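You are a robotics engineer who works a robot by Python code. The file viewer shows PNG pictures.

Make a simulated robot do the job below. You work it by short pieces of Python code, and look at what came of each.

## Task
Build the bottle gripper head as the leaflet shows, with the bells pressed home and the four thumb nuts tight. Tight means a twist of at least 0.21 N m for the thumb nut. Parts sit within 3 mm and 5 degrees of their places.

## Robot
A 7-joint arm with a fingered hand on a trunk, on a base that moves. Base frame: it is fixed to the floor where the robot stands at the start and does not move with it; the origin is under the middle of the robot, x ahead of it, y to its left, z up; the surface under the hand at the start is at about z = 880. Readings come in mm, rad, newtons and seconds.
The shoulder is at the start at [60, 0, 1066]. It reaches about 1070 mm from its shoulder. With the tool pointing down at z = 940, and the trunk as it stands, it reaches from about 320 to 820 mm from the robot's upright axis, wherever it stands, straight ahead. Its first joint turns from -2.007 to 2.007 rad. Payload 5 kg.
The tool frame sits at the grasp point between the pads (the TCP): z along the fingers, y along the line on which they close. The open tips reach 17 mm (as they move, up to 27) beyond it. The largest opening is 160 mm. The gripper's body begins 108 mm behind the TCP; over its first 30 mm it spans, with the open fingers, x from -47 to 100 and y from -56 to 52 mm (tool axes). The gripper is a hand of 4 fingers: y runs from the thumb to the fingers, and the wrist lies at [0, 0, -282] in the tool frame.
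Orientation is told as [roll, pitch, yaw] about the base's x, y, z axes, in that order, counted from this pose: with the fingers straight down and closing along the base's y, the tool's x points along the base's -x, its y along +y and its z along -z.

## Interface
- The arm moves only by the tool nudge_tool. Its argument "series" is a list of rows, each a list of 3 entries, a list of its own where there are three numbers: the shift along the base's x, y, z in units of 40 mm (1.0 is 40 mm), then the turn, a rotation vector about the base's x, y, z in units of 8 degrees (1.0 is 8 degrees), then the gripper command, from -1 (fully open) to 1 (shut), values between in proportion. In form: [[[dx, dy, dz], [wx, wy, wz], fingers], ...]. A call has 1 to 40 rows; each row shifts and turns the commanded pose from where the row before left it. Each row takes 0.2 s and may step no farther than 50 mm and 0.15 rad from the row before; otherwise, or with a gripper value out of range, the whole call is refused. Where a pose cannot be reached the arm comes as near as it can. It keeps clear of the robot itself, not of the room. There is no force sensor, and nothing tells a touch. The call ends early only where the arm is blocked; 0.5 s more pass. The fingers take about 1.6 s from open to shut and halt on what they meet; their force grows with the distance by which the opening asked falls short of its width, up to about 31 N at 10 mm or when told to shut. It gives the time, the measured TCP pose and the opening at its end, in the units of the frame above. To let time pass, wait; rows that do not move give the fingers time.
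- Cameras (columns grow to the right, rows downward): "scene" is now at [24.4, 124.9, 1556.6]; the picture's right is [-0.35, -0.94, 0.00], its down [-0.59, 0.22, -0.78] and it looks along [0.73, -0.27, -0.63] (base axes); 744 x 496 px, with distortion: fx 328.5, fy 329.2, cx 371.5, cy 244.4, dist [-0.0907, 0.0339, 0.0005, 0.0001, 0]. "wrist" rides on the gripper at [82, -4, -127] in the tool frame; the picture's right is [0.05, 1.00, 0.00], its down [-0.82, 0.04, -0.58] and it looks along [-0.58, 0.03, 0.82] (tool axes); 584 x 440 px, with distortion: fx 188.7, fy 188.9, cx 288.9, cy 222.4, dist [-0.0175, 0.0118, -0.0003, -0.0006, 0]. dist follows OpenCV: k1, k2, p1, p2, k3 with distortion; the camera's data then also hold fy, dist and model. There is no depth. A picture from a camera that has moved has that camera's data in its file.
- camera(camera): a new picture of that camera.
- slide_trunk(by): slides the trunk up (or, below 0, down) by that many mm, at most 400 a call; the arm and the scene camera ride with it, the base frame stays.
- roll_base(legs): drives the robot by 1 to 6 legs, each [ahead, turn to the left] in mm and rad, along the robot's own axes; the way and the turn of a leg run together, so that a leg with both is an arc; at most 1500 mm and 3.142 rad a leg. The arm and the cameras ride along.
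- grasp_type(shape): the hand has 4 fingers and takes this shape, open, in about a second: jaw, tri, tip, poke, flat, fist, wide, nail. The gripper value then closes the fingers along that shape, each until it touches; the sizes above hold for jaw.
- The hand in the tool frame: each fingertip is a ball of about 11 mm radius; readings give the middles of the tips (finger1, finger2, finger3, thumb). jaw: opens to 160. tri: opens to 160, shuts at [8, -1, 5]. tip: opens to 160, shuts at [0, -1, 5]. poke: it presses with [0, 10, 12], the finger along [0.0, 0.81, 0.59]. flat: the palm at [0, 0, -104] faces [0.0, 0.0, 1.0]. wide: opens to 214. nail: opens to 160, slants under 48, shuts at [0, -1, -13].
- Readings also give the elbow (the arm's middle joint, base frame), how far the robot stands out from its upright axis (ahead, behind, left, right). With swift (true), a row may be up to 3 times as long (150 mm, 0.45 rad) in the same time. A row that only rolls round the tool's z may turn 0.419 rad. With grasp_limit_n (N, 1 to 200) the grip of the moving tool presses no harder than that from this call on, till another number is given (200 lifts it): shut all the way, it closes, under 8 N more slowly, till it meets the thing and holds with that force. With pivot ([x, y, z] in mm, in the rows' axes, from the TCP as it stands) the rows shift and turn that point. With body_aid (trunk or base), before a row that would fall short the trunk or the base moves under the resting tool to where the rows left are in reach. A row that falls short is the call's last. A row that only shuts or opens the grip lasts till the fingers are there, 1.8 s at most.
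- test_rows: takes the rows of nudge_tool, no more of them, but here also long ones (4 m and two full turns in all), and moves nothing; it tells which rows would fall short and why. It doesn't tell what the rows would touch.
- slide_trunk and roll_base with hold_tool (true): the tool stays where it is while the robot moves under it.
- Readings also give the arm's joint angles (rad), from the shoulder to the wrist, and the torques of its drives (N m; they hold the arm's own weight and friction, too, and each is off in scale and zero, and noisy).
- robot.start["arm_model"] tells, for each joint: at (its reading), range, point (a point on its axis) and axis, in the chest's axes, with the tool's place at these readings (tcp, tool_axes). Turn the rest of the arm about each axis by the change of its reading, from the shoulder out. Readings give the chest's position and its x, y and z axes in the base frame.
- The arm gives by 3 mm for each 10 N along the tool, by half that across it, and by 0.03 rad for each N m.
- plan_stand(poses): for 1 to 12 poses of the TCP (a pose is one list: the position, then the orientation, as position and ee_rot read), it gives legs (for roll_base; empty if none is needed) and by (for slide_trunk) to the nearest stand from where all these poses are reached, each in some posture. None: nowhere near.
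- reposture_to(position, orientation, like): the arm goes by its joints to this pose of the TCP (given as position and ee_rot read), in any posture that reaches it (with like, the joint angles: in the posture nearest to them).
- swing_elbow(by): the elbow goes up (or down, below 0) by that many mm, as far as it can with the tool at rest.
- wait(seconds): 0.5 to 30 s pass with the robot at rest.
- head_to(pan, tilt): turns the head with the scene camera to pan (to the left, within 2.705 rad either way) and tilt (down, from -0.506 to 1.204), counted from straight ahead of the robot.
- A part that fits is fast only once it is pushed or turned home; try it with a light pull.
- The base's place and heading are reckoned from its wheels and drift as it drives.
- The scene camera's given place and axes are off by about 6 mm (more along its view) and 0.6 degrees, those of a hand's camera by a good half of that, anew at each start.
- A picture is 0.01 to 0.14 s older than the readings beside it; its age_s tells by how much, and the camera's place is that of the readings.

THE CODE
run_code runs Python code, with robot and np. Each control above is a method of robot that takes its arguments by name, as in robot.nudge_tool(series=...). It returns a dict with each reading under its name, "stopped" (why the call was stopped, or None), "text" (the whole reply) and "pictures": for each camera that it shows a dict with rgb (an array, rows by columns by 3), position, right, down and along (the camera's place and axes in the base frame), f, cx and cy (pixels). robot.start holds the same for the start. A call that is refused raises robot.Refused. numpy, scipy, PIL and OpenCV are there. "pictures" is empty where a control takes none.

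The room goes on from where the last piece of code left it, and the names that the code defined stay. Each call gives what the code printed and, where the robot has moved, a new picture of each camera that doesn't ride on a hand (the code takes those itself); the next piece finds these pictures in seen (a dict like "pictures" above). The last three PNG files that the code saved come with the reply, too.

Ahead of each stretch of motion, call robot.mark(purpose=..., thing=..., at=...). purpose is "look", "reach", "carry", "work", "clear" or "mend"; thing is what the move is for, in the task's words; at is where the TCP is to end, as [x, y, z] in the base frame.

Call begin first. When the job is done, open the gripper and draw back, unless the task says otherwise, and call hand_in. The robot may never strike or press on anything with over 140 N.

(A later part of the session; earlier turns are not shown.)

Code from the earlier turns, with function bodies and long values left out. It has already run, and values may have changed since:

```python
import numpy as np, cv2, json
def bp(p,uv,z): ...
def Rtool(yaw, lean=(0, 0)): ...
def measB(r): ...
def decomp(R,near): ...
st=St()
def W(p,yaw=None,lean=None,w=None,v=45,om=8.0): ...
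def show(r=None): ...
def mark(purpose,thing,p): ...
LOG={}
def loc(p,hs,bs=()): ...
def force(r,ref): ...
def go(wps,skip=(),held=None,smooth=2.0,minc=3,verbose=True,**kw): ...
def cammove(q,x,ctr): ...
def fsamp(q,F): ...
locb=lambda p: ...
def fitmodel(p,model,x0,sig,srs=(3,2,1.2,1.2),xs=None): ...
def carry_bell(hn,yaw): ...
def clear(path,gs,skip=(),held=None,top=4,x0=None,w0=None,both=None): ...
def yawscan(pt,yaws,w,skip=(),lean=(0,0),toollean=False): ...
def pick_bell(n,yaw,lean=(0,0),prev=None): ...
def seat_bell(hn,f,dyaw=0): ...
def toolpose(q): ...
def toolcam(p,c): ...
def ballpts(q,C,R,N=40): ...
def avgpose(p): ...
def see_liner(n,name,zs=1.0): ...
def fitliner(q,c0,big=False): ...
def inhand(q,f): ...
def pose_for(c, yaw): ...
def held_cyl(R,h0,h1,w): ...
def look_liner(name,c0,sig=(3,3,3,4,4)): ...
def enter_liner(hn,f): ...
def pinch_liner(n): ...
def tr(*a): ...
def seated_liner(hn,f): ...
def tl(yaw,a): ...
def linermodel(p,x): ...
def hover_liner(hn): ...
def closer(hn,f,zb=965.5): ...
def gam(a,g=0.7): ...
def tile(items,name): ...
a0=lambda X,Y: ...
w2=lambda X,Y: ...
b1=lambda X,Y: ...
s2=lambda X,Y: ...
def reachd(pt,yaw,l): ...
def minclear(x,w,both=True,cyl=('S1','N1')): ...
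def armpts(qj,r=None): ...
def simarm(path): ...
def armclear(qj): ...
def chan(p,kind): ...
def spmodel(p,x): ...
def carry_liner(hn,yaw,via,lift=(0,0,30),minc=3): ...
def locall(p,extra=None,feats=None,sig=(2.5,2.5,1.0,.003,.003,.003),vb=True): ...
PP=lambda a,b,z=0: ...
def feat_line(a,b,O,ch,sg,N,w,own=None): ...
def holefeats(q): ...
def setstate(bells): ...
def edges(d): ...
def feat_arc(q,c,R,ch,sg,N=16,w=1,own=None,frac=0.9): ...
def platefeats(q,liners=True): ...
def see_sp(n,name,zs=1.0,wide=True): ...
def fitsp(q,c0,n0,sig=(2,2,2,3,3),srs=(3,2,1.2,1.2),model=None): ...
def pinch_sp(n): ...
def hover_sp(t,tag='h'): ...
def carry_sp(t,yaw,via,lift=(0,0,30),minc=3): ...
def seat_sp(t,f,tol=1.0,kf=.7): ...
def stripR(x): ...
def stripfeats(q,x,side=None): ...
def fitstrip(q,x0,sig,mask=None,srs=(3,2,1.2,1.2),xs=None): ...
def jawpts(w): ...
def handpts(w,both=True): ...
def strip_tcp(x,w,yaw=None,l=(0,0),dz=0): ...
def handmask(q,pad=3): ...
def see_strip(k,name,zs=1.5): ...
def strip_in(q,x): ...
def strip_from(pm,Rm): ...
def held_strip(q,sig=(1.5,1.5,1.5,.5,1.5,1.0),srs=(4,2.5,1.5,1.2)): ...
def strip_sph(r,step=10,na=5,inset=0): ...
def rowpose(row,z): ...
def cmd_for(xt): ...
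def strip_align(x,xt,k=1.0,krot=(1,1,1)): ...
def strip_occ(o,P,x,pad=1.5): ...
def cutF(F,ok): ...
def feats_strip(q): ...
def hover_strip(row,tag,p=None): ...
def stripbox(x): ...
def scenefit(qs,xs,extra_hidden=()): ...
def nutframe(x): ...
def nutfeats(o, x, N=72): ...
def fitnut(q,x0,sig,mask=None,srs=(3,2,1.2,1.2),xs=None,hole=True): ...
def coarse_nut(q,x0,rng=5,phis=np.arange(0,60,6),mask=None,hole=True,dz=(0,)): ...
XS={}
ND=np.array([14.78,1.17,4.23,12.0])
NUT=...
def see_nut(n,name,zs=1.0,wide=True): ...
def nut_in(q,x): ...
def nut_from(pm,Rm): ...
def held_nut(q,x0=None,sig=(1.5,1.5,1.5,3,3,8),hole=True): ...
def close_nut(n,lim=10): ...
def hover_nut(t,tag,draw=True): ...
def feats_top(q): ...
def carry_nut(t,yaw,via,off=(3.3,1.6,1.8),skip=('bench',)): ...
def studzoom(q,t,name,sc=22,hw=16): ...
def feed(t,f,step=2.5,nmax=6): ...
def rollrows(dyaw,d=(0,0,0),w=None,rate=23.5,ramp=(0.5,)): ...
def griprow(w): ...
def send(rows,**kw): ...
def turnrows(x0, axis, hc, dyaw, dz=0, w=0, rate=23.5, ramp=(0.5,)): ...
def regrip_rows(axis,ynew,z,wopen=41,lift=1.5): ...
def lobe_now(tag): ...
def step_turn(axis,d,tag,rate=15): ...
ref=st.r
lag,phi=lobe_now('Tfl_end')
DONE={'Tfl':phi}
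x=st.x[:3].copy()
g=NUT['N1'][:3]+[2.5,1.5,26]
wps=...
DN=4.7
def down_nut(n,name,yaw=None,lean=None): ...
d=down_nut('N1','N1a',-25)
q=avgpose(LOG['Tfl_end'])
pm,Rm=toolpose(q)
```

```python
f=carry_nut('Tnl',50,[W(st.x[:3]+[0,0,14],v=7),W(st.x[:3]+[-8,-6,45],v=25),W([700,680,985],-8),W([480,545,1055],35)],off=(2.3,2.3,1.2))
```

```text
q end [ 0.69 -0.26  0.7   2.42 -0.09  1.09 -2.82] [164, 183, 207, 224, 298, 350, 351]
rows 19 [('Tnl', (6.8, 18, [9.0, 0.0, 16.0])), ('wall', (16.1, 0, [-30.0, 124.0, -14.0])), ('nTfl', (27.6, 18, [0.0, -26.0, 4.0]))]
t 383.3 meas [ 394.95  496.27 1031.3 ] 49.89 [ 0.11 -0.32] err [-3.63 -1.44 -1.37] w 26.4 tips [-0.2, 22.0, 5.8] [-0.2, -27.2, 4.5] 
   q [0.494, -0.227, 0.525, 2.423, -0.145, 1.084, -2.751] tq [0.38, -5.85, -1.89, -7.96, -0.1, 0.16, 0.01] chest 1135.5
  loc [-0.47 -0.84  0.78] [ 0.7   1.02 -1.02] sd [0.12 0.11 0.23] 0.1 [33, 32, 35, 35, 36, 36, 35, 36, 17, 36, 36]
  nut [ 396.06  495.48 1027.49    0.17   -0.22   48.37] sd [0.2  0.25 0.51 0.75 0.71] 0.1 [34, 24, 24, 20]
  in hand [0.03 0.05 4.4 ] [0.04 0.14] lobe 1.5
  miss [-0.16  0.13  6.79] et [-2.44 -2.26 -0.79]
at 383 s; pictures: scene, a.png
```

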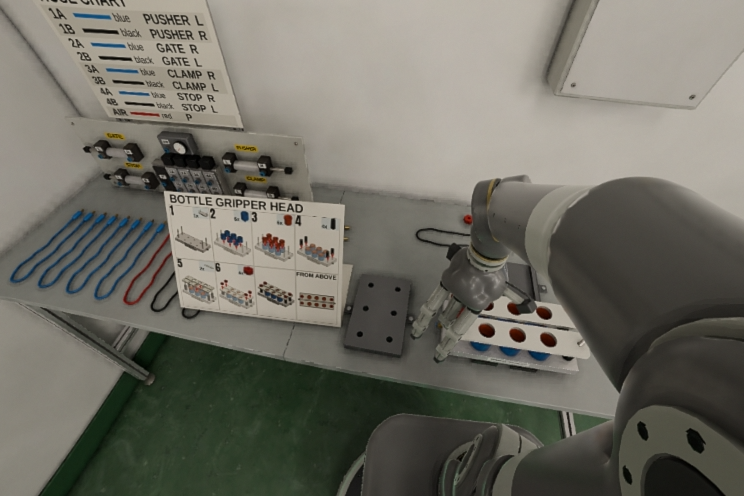

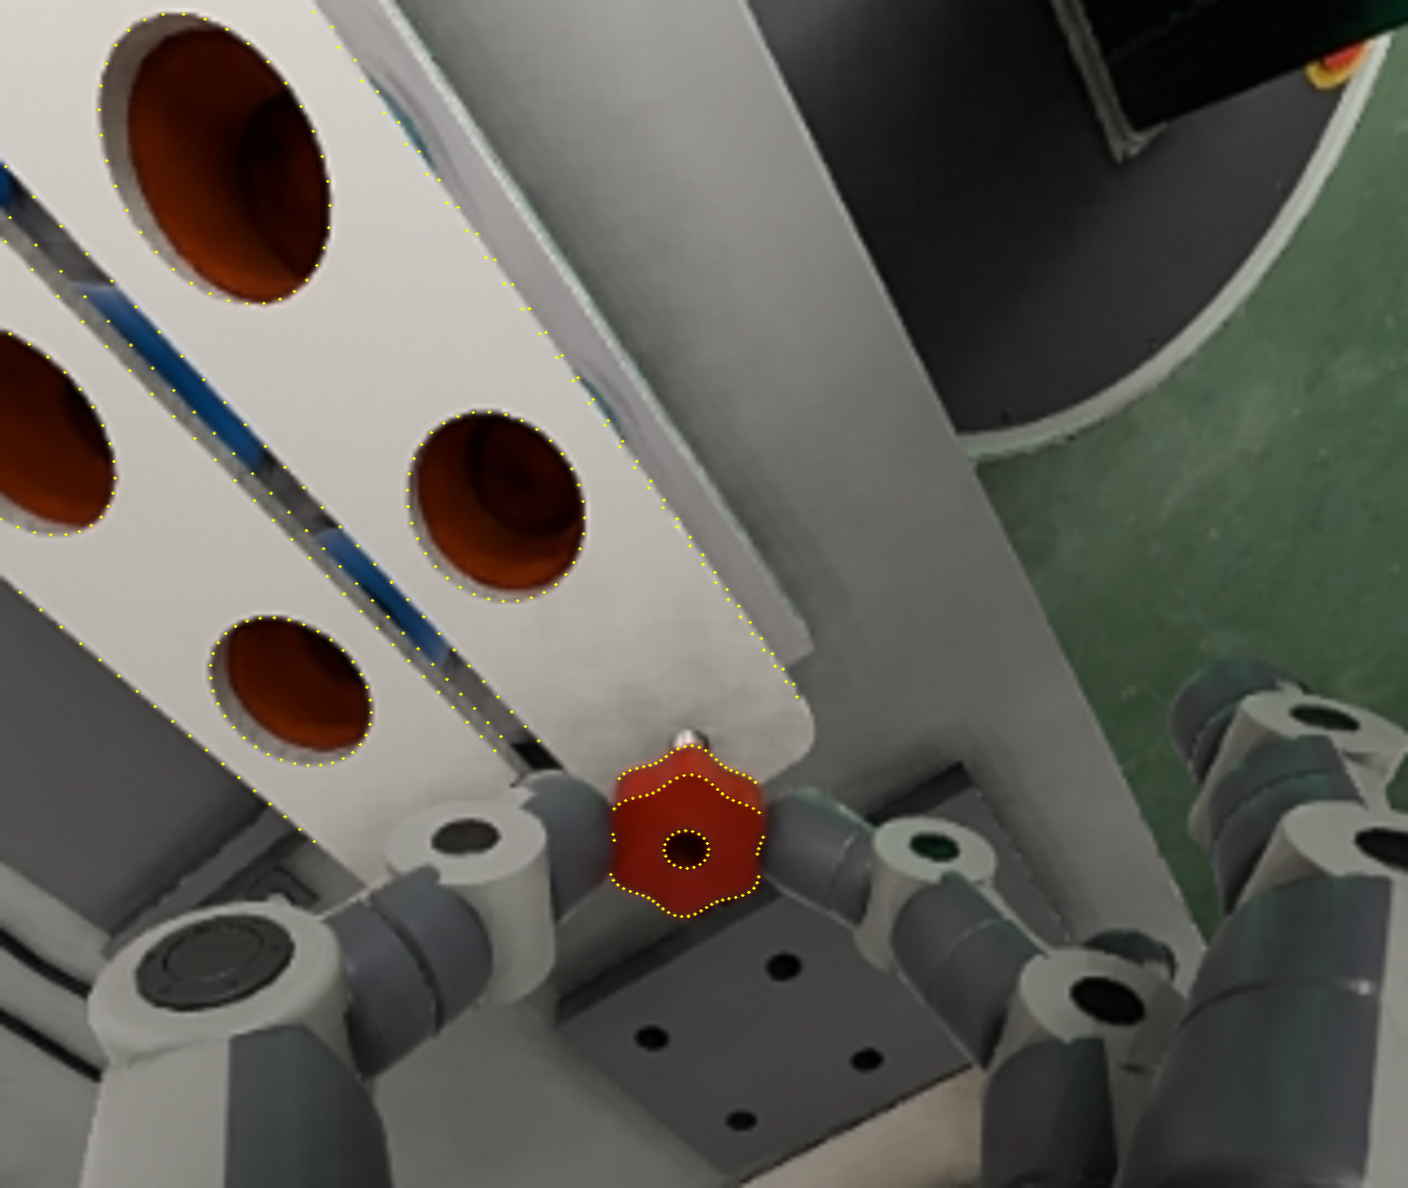

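```python
def enter_nut(t,f,tol=0.8):
    global ref
    m=f['m']
    if np.hypot(*m[:2])>tol:
        go([W(st.x[:3]+[-m[0]*.85,-m[1]*.85,2.5-m[2]],v=4)],smooth=0.6,verbose=False,skip=(t,)); f=hover_nut(t,'h2'); m=f['m']
        if np.hypot(*m[:2])>1.3: raise RuntimeError('not centred')
    ref=st.r; hc=st.hc.copy(); x=st.x[:3].copy(); d=np.r_[-m[:2]*.6,0]
    go([W(x+d+[0,0,-m[2]+1],v=4),W(x+d+[0,0,-m[2]-3.5],v=2.5)],smooth=0.5,verbose=False,skip=(t,)); print(' force',force(st.r,ref)); f=hover_nut(t,'i'); m=f['m']
    if m[2]>-2.3 or abs(st.hc[2]-hc[2])>0.9 or np.hypot(*f['x'][3:5])>5: raise RuntimeError('not entered')
    x=st.x[:3].copy(); d=np.r_[-(f['c'][:2]-XS[t][:2])*.5,0]; D=m[2]+17.95
    go([W(x+d+[0,0,-D+2],v=5),W(x+d+[0,0,-D-1.7],v=2.5)],smooth=0.5,verbose=False,skip=(t,),minc=0); show(); print(' force',force(st.r,ref)); f=hover_nut(t,'j')
    return f
f=enter_nut('Tnl',f)
```

```text
force [-1.55  0.48  2.36]
  loc [ 1.19 -1.74  0.91] [-0.33  0.33 -2.47] sd [0.1  0.1  0.22] 0.1 [32, 32, 32, 35, 32, 32, 33, 33, 13, 36, 36]
  nut [ 396.4   494.96 1016.94   -0.27   -0.35   48.73] sd [0.2  0.25 0.51 0.77 0.72] 0.1 [34, 24, 24, 20]
  in hand [0.05 0.05 4.39] [0.44 0.36] lobe 1.1
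  miss [ 0.31 -0.36 -3.76] et [-2.19 -2.69 -1.06]
t 385.6 meas [ 395.54  497.5  1007.2 ] 49.89 [ 0.11 -0.32] err [-3.02 -0.37  0.7 ] w 26.4 tips [-0.2, 22.0, 5.8] [0.4, -26.2, 4.2] 
   q [0.494, -0.171, 0.541, 2.456, -0.136, 0.981, -2.693] tq [0.87, -6.37, -2.97, -6.52, -0.78, 0.23, -0.04] chest 1135.6
 force [-2.82 -3.42  1.57]
  loc [ 1.12 -1.51  0.34] [ 1.63  1.09 -1.37] sd [0.09 0.08 0.2 ] 0.1 [31, 31, 31, 36, 32, 28, 32, 29, 7, 36, 36]
  nut [ 396.75  495.76 1003.07    0.38   -0.22   48.59] sd [0.21 0.26 0.52 0.81 0.76] 0.09 [34, 24, 24, 16]
  in hand [-0.32  0.21  3.74] [-0.11 -0.  ] lobe 1.2
  miss [  0.47   0.4  -17.63] et [-1.84 -2.51  0.31]
at 386 s; pictures: scene, a.png
```

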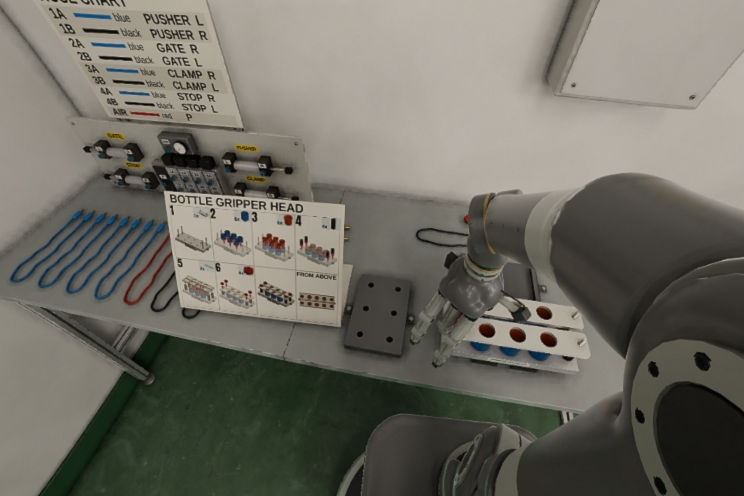

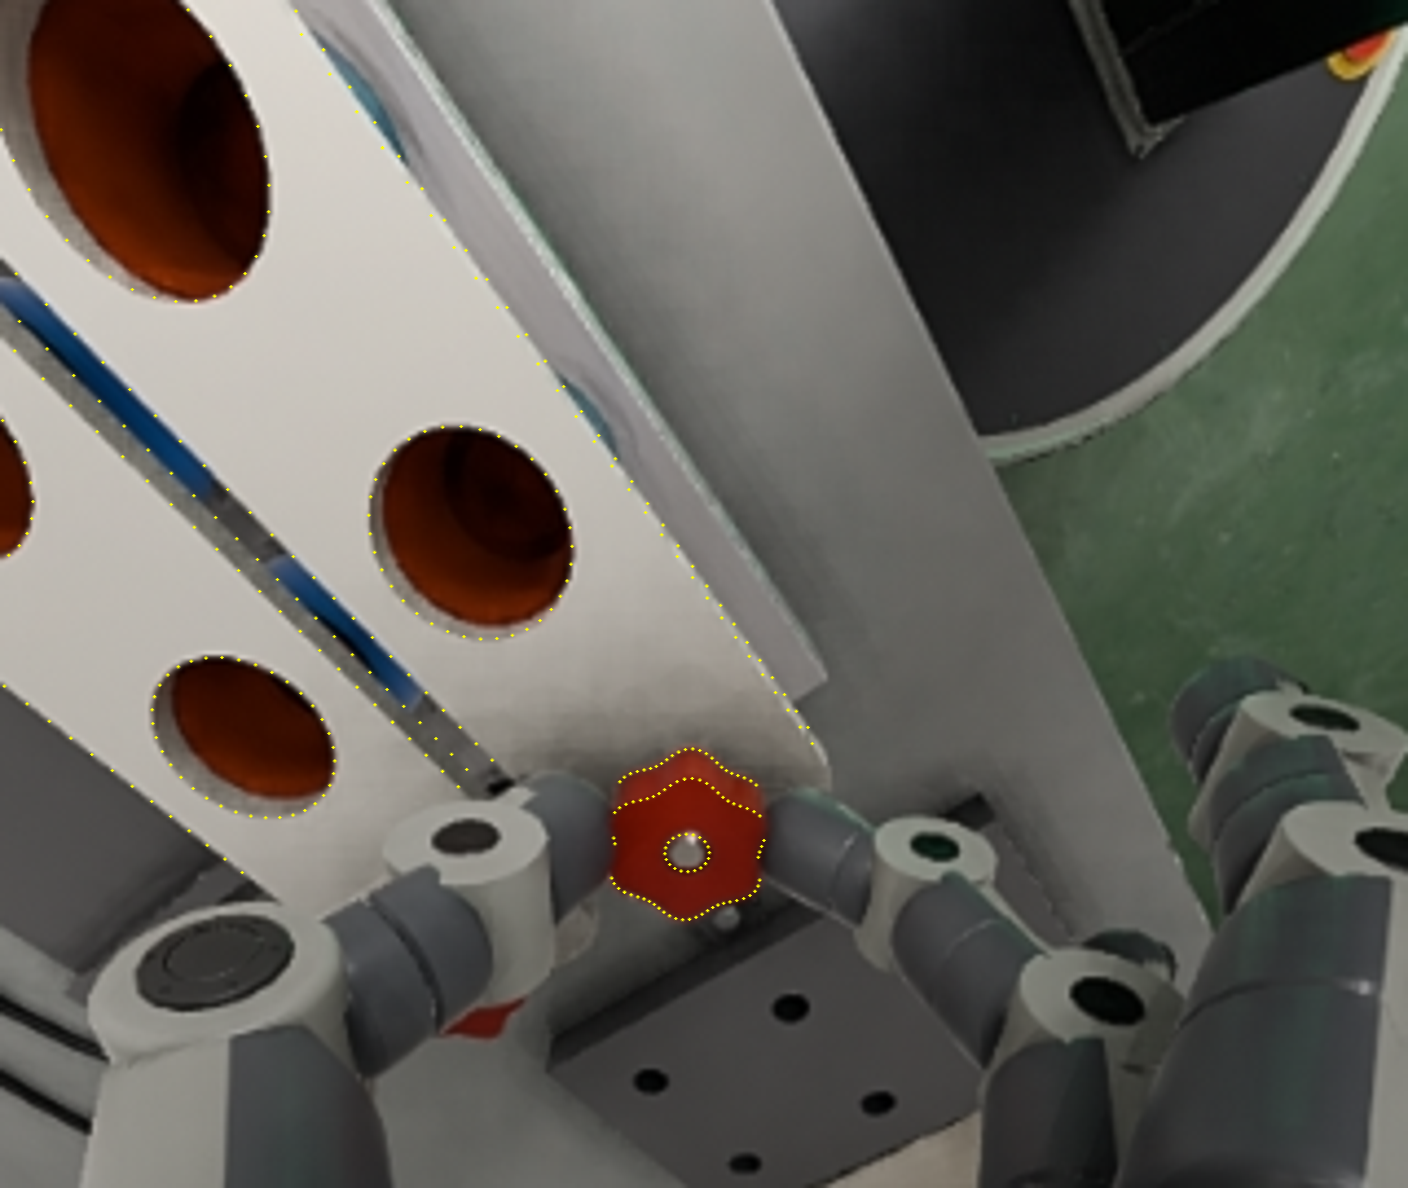

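```python
def sweep(t,z,w,nb):
    out=[]
    for y in range(50,-270,-10):
        xx=np.r_[XS[t][:2],z,y,0,0]; c=dict(clear([xx],[w],skip=(t,),x0=xx,w0=w,both=True,top=40)); out.append((min(c[k][0] for k in nb),y))
    return min(out)
print(sweep('Tnl',1004.5,27,('nTfl','Tfl')),sweep('Tnl',1004.5,38,('nTfl','Tfl')),sweep('Tnl',1008,38,('nTfl','Tfl')))
NAX=np.array([398.5,498.3]); mark("work","thumb nut",np.r_[NAX,1005.5])
rows,_=turnrows(st.x,NAX,st.hc*.5,-305,dz=-0.9); r=send(rows); show(); f=hover_nut('Tnl','t1')
```

```text
(5.9, -110) (3.0, -90) (5.2, -90)
t 388.9 meas [ 395.28  496.92 1006.3 ] -254.99 [-0.06  0.22] err [-3.36 -1.25  0.7 ] w 26.0 tips [0.4, 23.0, 6.4] [0.4, -26.2, 4.2] 
   q [1.052, -0.314, 1.028, 2.461, 0.075, 1.025, 2.382] tq [-0.25, -0.69, -4.07, -7.39, -0.24, 0.07, -0.04] chest 1135.7
  loc [ 0.8  -0.35  1.1 ] [-1.87  2.25  0.85] sd [0.09 0.08 0.2 ] 0.2 [26, 24, 19, 35, 28, 24, 23, 36]
  nut [ 396.19  495.98 1001.95   -1.19   -0.18   46.28] sd [0.15 0.32 0.54 1.07 0.83] 0.13 [34, 15, 24, 13]
  in hand [-0.04  0.99  4.3 ] [-0.    1.33] lobe -1.2
  miss [  0.39   0.61 -18.75] et [-1.48 -1.97  0.65]
at 389 s; pictures: scene, a.png
```

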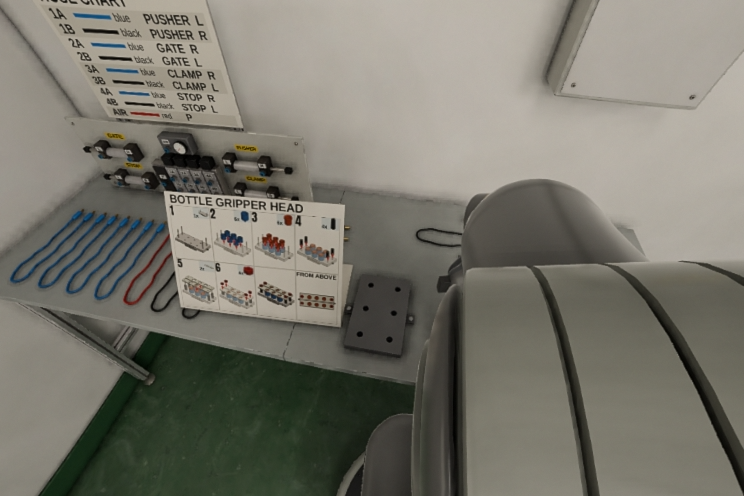

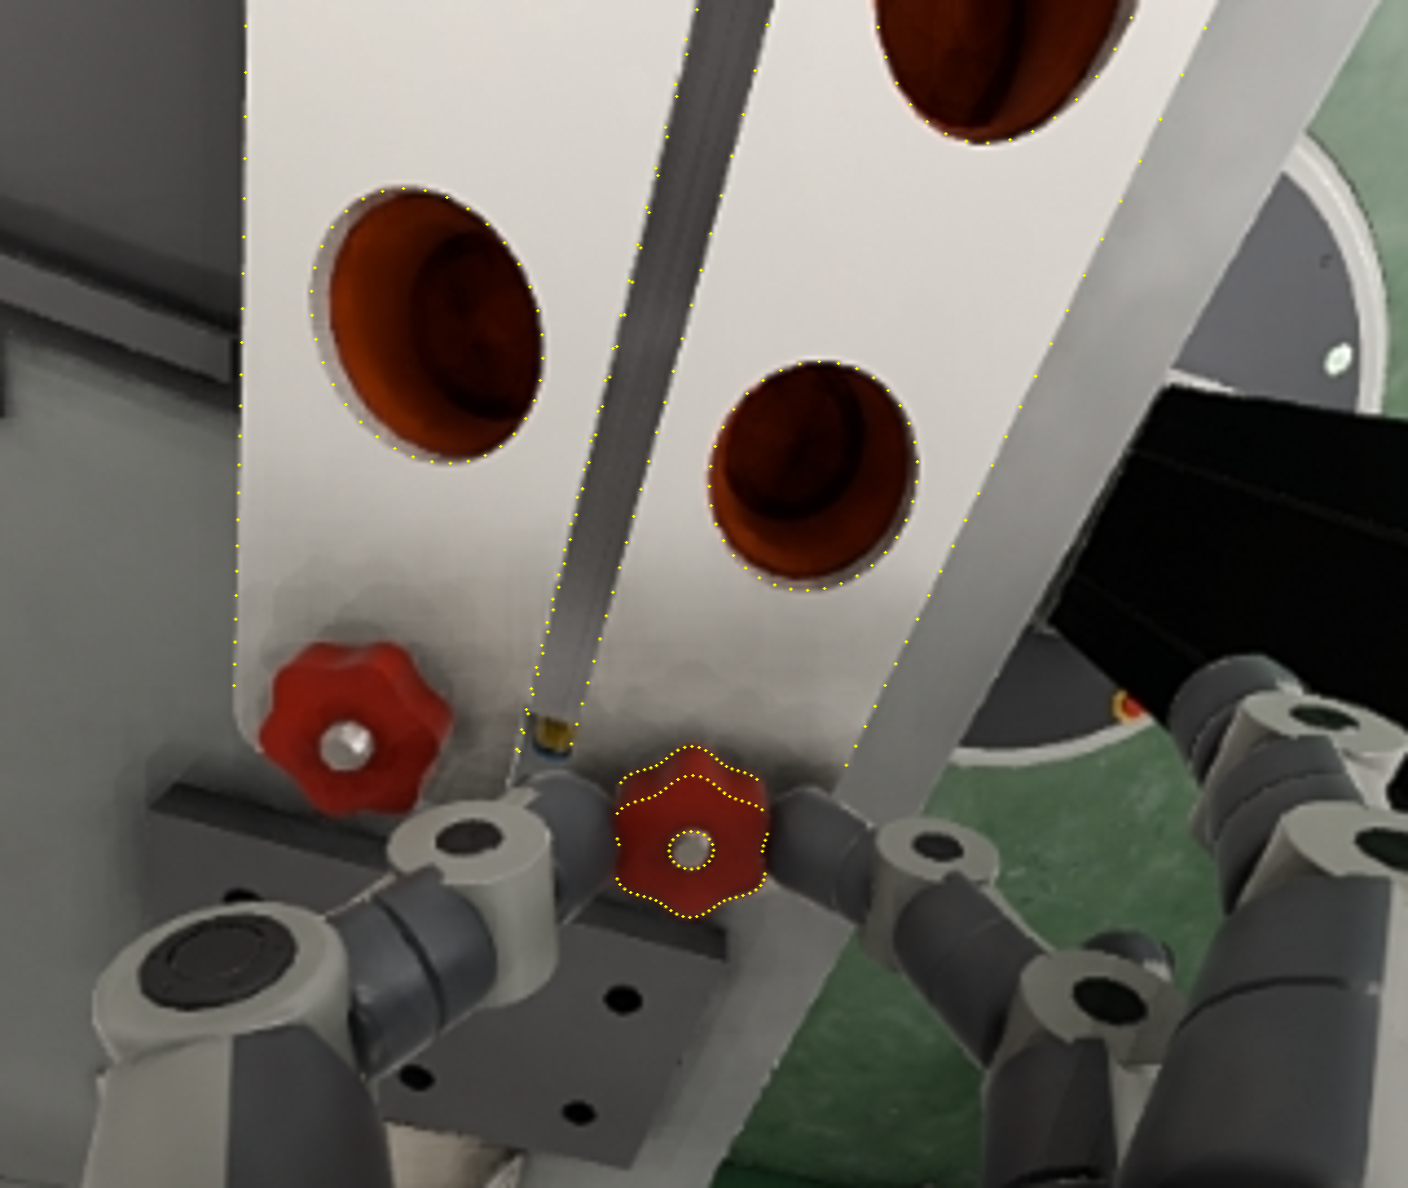

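```python
def regrip_rows(axis,ynew,z,wopen=39,lift=3.5):
    x=st.x.copy(); rows=griprow(wopen); dy=ynew-x[3]
    R1,x1=turnrows(x,axis,(0,0),dy,0,w=wopen); n=len(R1); zz=x[2]; top=max(z,x[2])+lift
    for i,a in enumerate(R1):
        zt=[x[2]+lift*.5][0] if i==0 else (top if i<n-2 else (z+lift*.5 if i==n-2 else z))
        a[0][2]=float((zt-zz)/40); zz=zt
    x1[2]=z; return rows+R1+griprow(0),x1
rows,x1=regrip_rows(NAX,46,1005.3); r2,_=turnrows(x1,NAX,(0,0),-305)
print(robot.test_rows(series=rows+r2)['text']); print(st.r['text'])
Q=simarm([np.r_[x1[:3],y,0,0] for y in np.linspace(-255,46,30)]); print(Q[[0,10,20,29]])
```

```text
every row is in reach
fingertips at the last pose, as now bent (base frame): [[540.0, 76.0, 1000.0], [615.0, 57.0, 998.0], [575.0, 124.0, 1000.0], [655.0, 28.0, 1000.0]]
time_s: 388.9
position: [633.4, 44.5, 1006.3]
ee_rot: [0.0, 0.004, 1.004]
grip_width: 26.0
shape: tip
fingertips: [[30.3, 95.2, 4.1], [0.4, 23.0, 6.4], [-30.4, 95.1, 3.9], [0.4, -26.2, 4.2]]
joint angles: [1.052, -0.314, 1.028, 2.461, 0.075, 1.025, 2.382]
joint torques: [-0.25, -0.69, -4.07, -7.39, -0.24, 0.07, -0.04]
elbow: [460.4, 320.5, 1509.6]
joints allow a turn about the tool's z of: [0.524, -5.76]
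trunk travel left (down, up): [-745.0, 245.0]
robot x, y, heading: [360.5, 272.8, -0.775]
stands out: [440.0, 302.0, 345.0, 345.0]
chest position: [359.6, 274.4, 1135.7]
chest axes: [[0.7145, -0.6997, -0.0001], [0.6997, 0.7145, 0.0001], [0.0, -0.0001, 1.0]]
head pan, tilt: [0.12, 0.852]
[[ 1.06 -0.3   1.04  2.46  0.07  1.02  2.39]
 [ 0.66 -0.19  0.7   2.46 -0.1   0.98  0.79]
 [ 0.4  -0.16  0.46  2.46 -0.16  0.97 -0.95]
 [ 0.22 -0.15  0.29  2.46 -0.2   0.97 -2.54]]
at 389 s; pictures: scene
```

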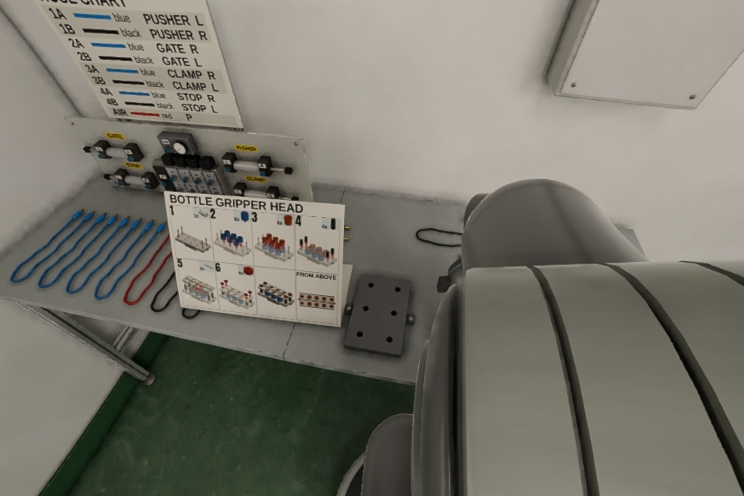

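```python
def other_nut(q,t):
    x0=np.r_[XS[t][:2],998.6,0,0,DONE[t],ND]; f=fitnut(q,x0,[1,1,1,.3,.3,10]+[.03]*4,handmask(q,1),hole=False,srs=(2,1.2,1.2)); print('  other nut',t,f['x'][[0,1,2,5]],'was',round(DONE[t],1),f['n'])
other_nut(f['q'],'Tfl')
r=send(rows,grasp_limit_n=12); show(); lag,phi=lobe_now('Tnl_g2'); print(lag,phi,st.hc)
if abs(st.hc[0])<2 and st.hc[2]<6.5:
    rows,_=turnrows(st.x,NAX,(0,0),-305); r=send(rows); show(); f=hover_nut('Tnl','t2'); other_nut(f['q'],'Tfl')
```

```text
other nut Tfl [460.94 494.82 998.97  17.79] was 17.6 [36, 24, 23]
Traceback (most recent call last):
  File "code163", line 4, in <module>
    r=send(rows,grasp_limit_n=12); show(); lag,phi=lobe_now('Tnl_g2'); print(lag,phi,st.hc)
  File "code145", line 6, in send
    r=robot.nudge_tool(series=rows,**kw); st.r=r
Refused: row 14 steps farther than a row can; nothing moved
at 389 s; pictures: scene
```

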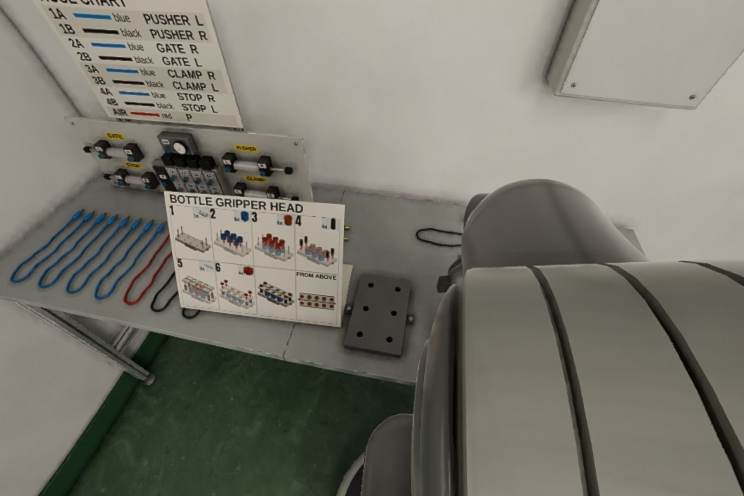

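```python
def regrip_rows(axis,ynew,z,wopen=39,lift=3.3):
    x=st.x.copy(); rows=griprow(wopen); dy=ynew-x[3]
    R1,x1=turnrows(x,axis,(0,0),dy,0,w=wopen); n=len(R1); zz=x[2]; top=z+lift
    Z=np.interp(np.arange(1,n+1),[0,3,n-3,n],[x[2],top,top,z])
    for a,zt in zip(R1,Z): a[0][2]=float((zt-zz)/40); zz=zt
    x1[2]=z; return rows+R1+griprow(0),x1
rows,x1=regrip_rows(NAX,46,1005.3)
r=send(rows,grasp_limit_n=12); show(); lag,phi=lobe_now('Tnl_g2'); print(lag,phi,st.hc)
if abs(st.hc[0])<2 and st.hc[2]<6.5:
    rows,_=turnrows(st.x,NAX,(0,0),-305); r=send(rows); show(); f=hover_nut('Tnl','t2'); other_nut(f['q'],'Tfl')
```

```text
t 394.8 meas [ 396.06  496.89 1004.4 ] 46.05 [-0.12 -0.04] err [-2.44 -1.41 -0.9 ] w 28.3 tips [0.0, 21.6, 5.4] [0.4, -26.2, 4.2] 
   q [0.126, -0.15, 0.201, 2.464, -0.211, 0.958, -2.531] tq [-0.76, -8.46, -0.46, -7.59, 0.31, 0.31, -0.07] chest 1135.6
0.7203087639235264 46.76424673719964 [-2.03  0.29  3.35]
at 395 s; pictures: scene, b.png
```

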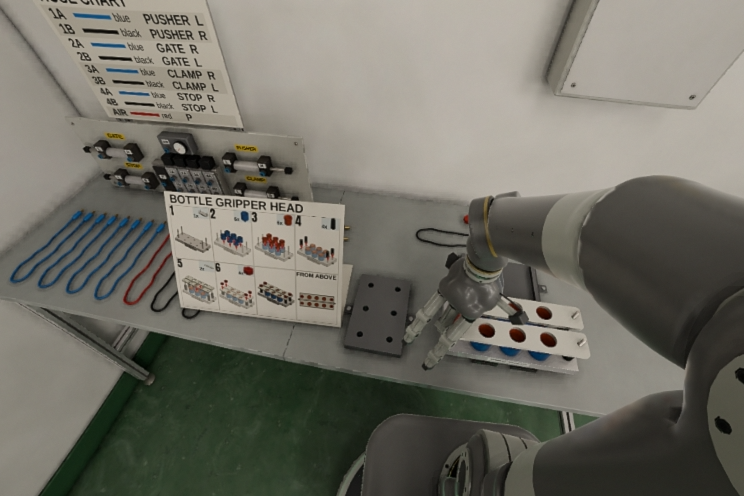

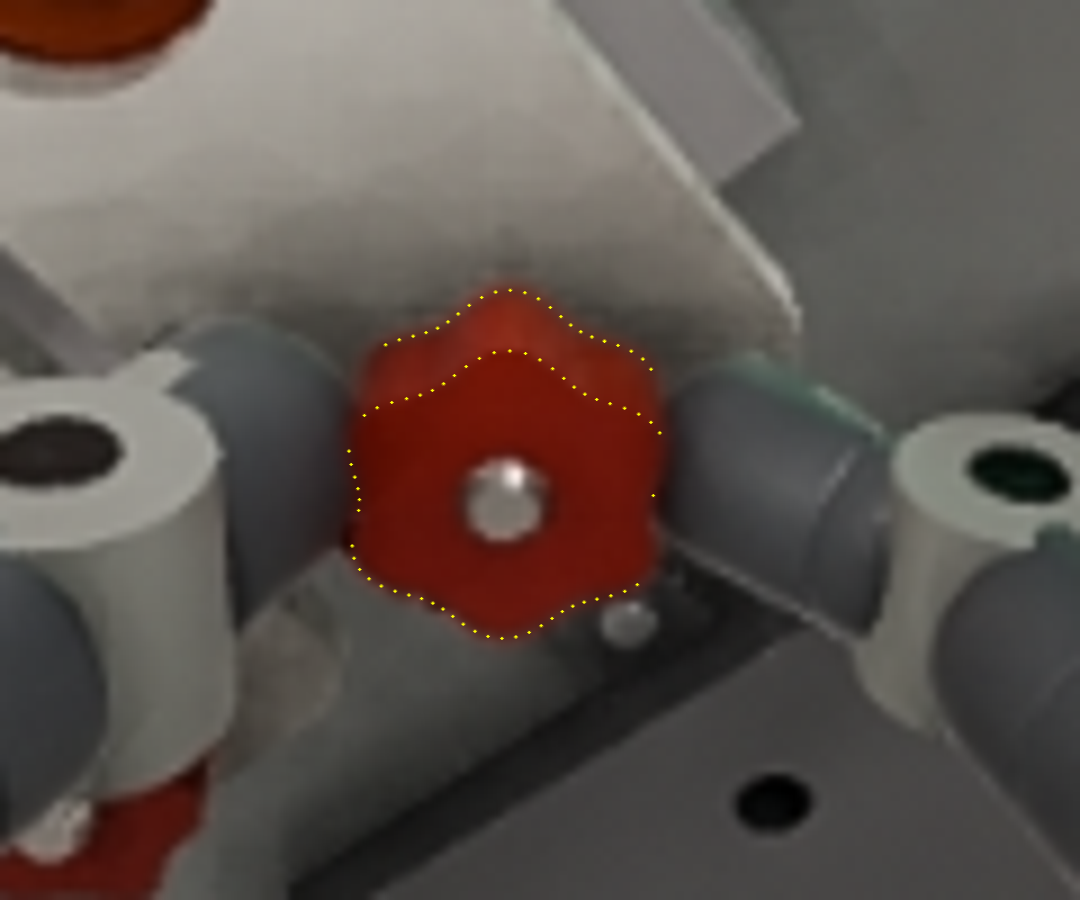

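```python
f=hover_nut('Tnl','g2')
def stroke(t,d,tag,k=1.0,rate=23.5,look=True):
    h=np.r_[st.hc[:2]*k,0]; ax=st.x[:2]+(Rtool(st.x[3])@h)[:2]
    rows,_=turnrows(st.x,ax,h,-d,rate=rate); r=send(rows); show()
    if look: return hover_nut(t,tag)
if abs(st.hc[0])<2.3:
    print('axis',st.x[:2]+(Rtool(st.x[3])@np.r_[st.hc[:2],0])[:2]); f=stroke('Tnl',305,'t2',0.8); other_nut(f['q'],'Tfl')
```

```text
loc [-0.76 -1.46  1.25] [ 1.5  -0.34 -1.11] sd [0.09 0.08 0.2 ] 0.1 [32, 29, 32, 35, 33, 30, 33, 28, 9, 36, 36]
  nut [ 396.82  495.88 1001.7    -0.      0.12   46.73] sd [0.23 0.25 0.52 0.9  0.79] 0.1 [33, 22, 24, 14]
  in hand [-1.56  0.3   2.51] [-0.24  0.14] lobe -0.8
  miss [  0.65   0.42 -19.  ] et [-2.55 -3.75 -1.1 ]
axis [399.37 499.63]
t 398.3 meas [ 396.73  496.14 1002.7 ] -259.23 [0.1  0.08] err [-2.94 -2.05 -2.6 ] w 28.0 tips [0.2, 23.7, 5.2] [0.3, -24.5, 3.2] 
   q [0.871, -0.229, 0.885, 2.459, -0.03, 0.986, 2.59] tq [-1.22, -3.08, -1.85, -7.89, 0.98, 0.5, -0.03] chest 1135.6
  loc [-0.06 -1.14  0.27] [-1.46  2.36 -0.16] sd [0.09 0.07 0.19] 0.18 [26, 23, 17, 34, 24, 24, 24, 36]
  nut [ 396.37  495.84 1001.04    0.36   -0.84   46.76] sd [0.15 0.33 0.54 1.04 0.9 ] 0.11 [34, 18, 24, 9]
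  in hand [-0.99  1.65  2.92] [1.06 0.02] lobe -6.0
  miss [  0.1    0.67 -19.66] et [-1.48 -3.   -1.35]
  other nut Tfl [460.87 494.75 999.18  17.81] was 17.6 [33, 24, 22]
at 398 s; pictures: scene, a.png
```

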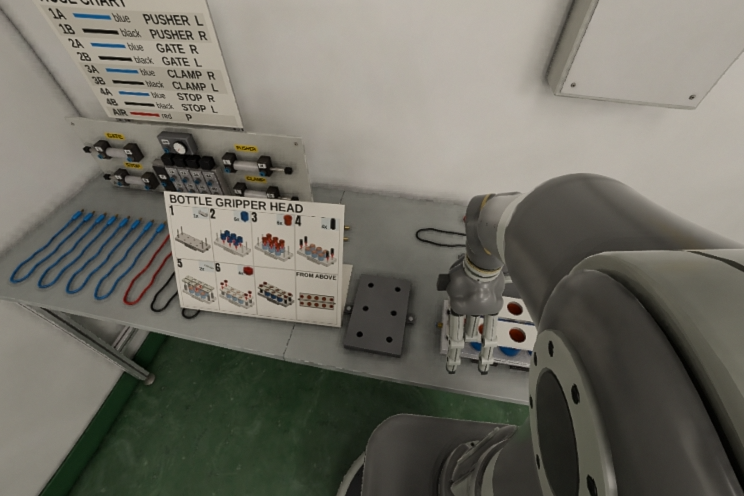

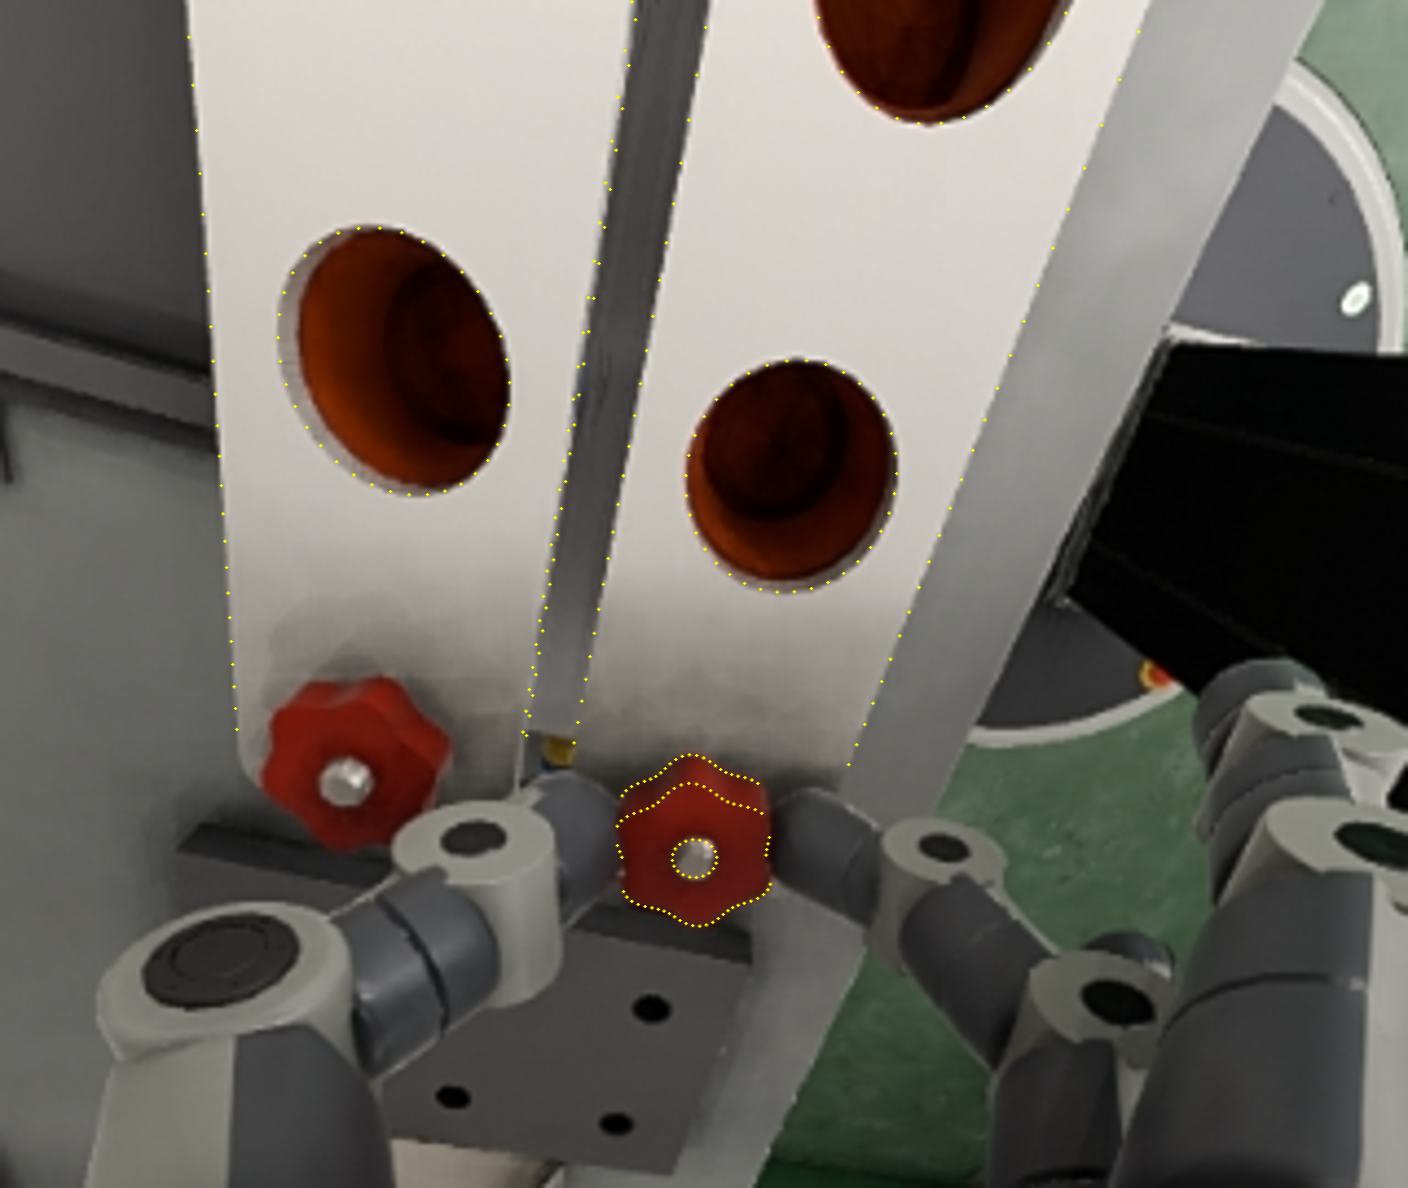

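```python
NAX=np.array([399.1,499.2]); rows,x1=regrip_rows(NAX,47,1005.7)
r=send(rows,grasp_limit_n=12); show(); f=hover_nut('Tnl','g3')
if abs(st.hc[0])<2.3:
    f=stroke('Tnl',305,'t3',0.8); other_nut(f['q'],'Tfl')
```

```text
t 403.8 meas [ 395.9  497.3 1005. ] 47.19 [ 0.13 -0.2 ] err [-3.2 -1.9 -0.7] w 27.4 tips [0.0, 22.3, 6.1] [-0.8, -25.6, 3.3] 
   q [0.082, -0.141, 0.161, 2.457, -0.22, 0.963, -2.543] tq [-0.14, -8.71, -1.25, -7.68, -0.16, 0.17, -0.07] chest 1135.9
  loc [ 0.35 -1.32  0.33] [ 1.9   0.92 -1.49] sd [0.09 0.07 0.2 ] 0.1 [32, 31, 31, 35, 34, 30, 32, 28, 8, 36, 36]
  nut [ 396.7   495.82 1000.74    0.29    0.08   47.23] sd [0.23 0.24 0.51 0.77 0.83] 0.09 [35, 24, 24, 9]
  in hand [0.41 0.56 3.87] [-0.31  0.16] lobe -0.1
  miss [  0.44   0.37 -19.96] et [-1.7  -3.48 -1.09]
t 407.3 meas [ 396.71  498.05 1004.1 ] -258.15 [0.35 0.01] err [-2.2  -1.64 -1.6 ] w 27.2 tips [0.0, 22.3, 6.1] [-0.8, -25.6, 3.3] 
   q [0.841, -0.222, 0.862, 2.459, -0.04, 0.988, 2.585] tq [-1.31, -4.28, -2.9, -8.15, 0.46, 0.22, -0.03] chest 1135.9
  loc [ 1.24 -0.32  0.44] [-1.43  1.49 -1.66] sd [0.09 0.07 0.19] 0.19 [26, 22, 16, 35, 26, 24, 24, 34]
  nut [396.34 495.77 999.79   0.21  -1.62  44.62] sd [0.15 0.32 0.51 1.17 1.06] 0.11 [34, 17, 24, 12]
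  in hand [0.99 1.22 4.53] [1.7  0.48] lobe -2.9
  miss [  0.12   0.84 -20.91] et [-1.55 -2.68 -1.4 ]
  other nut Tfl [460.9  494.74 999.23  18.04] was 17.6 [34, 24, 22]
at 407 s; pictures: scene, a.png
```

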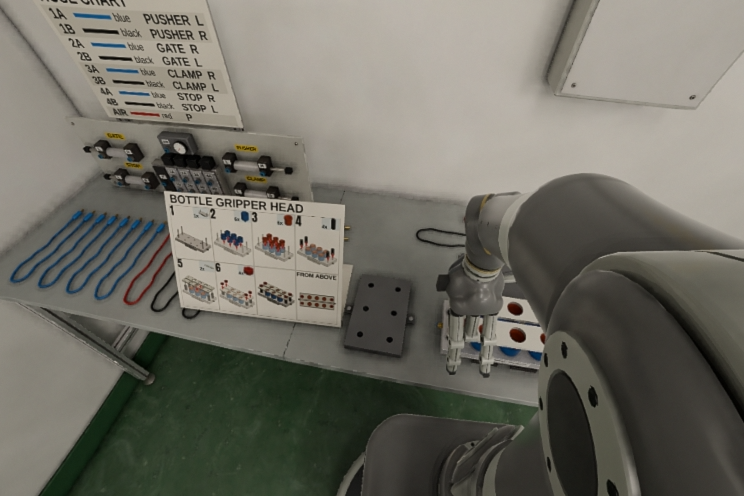

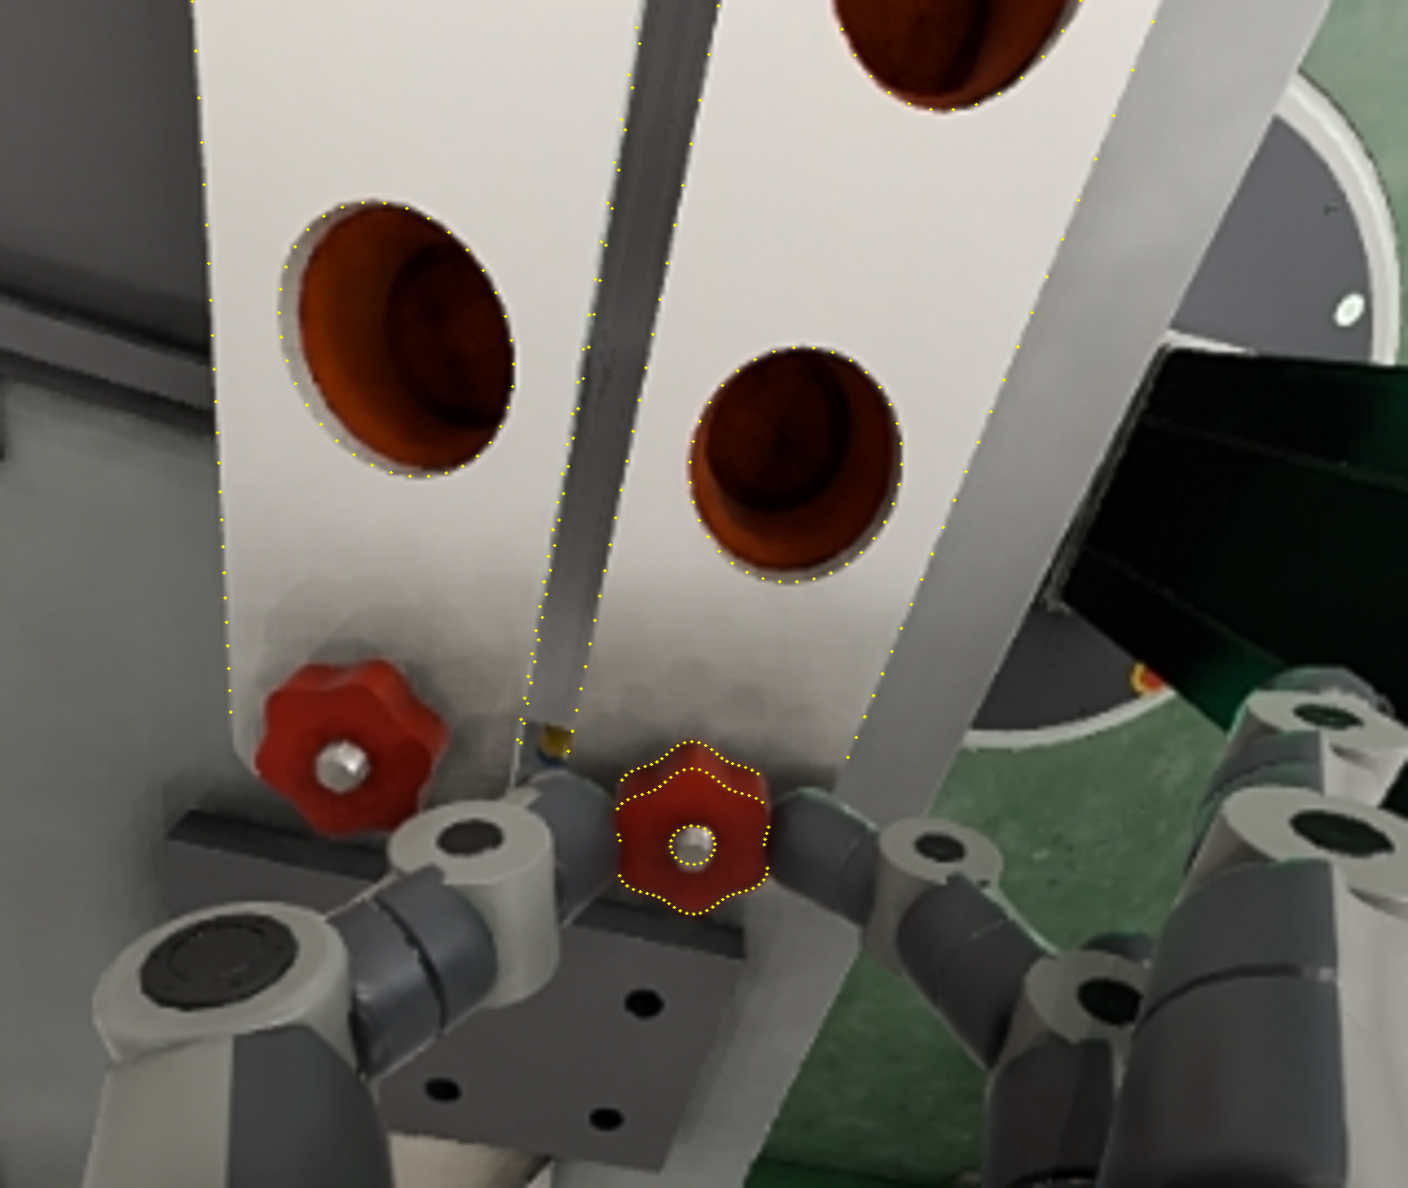

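```python
def tighten(t,first,steps=(25,15,10,10,10,10,10),goal=0.33):
    h=np.r_[st.hc[:2]*.8,0]; ax=st.x[:2]+(Rtool(st.x[3])@h)[:2]; out=[]
    for k,d in enumerate((first,)+tuple(steps)):
        if st.r['joint angles'][6]+np.radians(d)>2.97: print('wrist at its end'); break
        rows,_=turnrows(st.x,ax,h,-d,rate=20 if d>40 else 7.5,ramp=(.5,) if d>40 else ()); r=send(rows); lag,phi=lobe_now(t+'_k%d'%k); tq=r['joint torques'][6]; out.append(tq)
        print(f"yaw {st.x[3]:.0f} meas {decomp(measB(r)[1],st.x[3])[0]:.2f} tq7 {tq:.2f} lag {lag:.1f} phi {phi:.1f} w {r['grip_width']} hc",st.hc,'z',r['position'][2])
        if tq>goal and len(out)>1 and out[-2]>0.17: break
        if tq>0.45: break
    return out
rows,x1=regrip_rows(NAX,-15,1005.5)
r=send(rows,grasp_limit_n=22); show(); f=hover_nut('Tnl','g4')
if abs(st.hc[0])<2.3: tighten('Tnl',160)
```

```text
t 412.6 meas [ 398.34  498.05 1003.8 ] -14.97 [-0.08  0.14] err [-0.76 -1.15 -1.7 ] w 27.2 tips [0.1, 22.0, 6.4] [0.1, -26.7, 2.6] 
   q [0.152, -0.143, 0.234, 2.461, -0.211, 0.956, -1.457] tq [-0.59, -8.85, -1.32, -7.6, 0.13, 0.08, -0.05] chest 1135.9
  loc [-0.81 -0.33  1.07] [ 4.07 -0.5  -1.16] sd [0.12 0.11 0.19] 0.1 [59, 50, 7, 20, 36, 24, 14, 17, 25, 6, 25, 10, 11, 22]
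  nut [396.82 495.67 999.18  -3.38   1.99  44.4 ] sd [0.36 0.15 0.52 1.2  1.22] 0.16 [35, 9, 23, 12]
  in hand [-0.39 -0.36  4.44] [3.66 1.1 ] lobe 0.4
  miss [  1.69  -0.36 -21.48] et [-2.57 -3.08 -1.88]
yaw -175 meas -174.95 tq7 0.15 lag 7.9 phi 12.9 w 26.3 hc [-1.34  0.41  4.55] z 1003.8
yaw -200 meas -199.82 tq7 0.13 lag 9.4 phi 49.7 w 25.8 hc [-1.55  1.15  4.99] z 1004.2
yaw -215 meas -214.60 tq7 0.20 lag 11.9 phi 37.2 w 25.6 hc [-1.18  1.07  5.01] z 1003.1
yaw -225 meas -224.11 tq7 0.18 lag 14.5 phi 30.1 w 25.6 hc [-1.34  1.14  5.39] z 1003.0
yaw -235 meas -234.43 tq7 0.25 lag 16.3 phi 21.9 w 25.6 hc [-1.22  1.16  5.5 ] z 1003.1
yaw -245 meas -244.34 tq7 0.34 lag 18.1 phi 13.8 w 25.7 hc [-0.91  1.01  5.53] z 1003.3
at 419 s; pictures: scene, a.png, b.png
```

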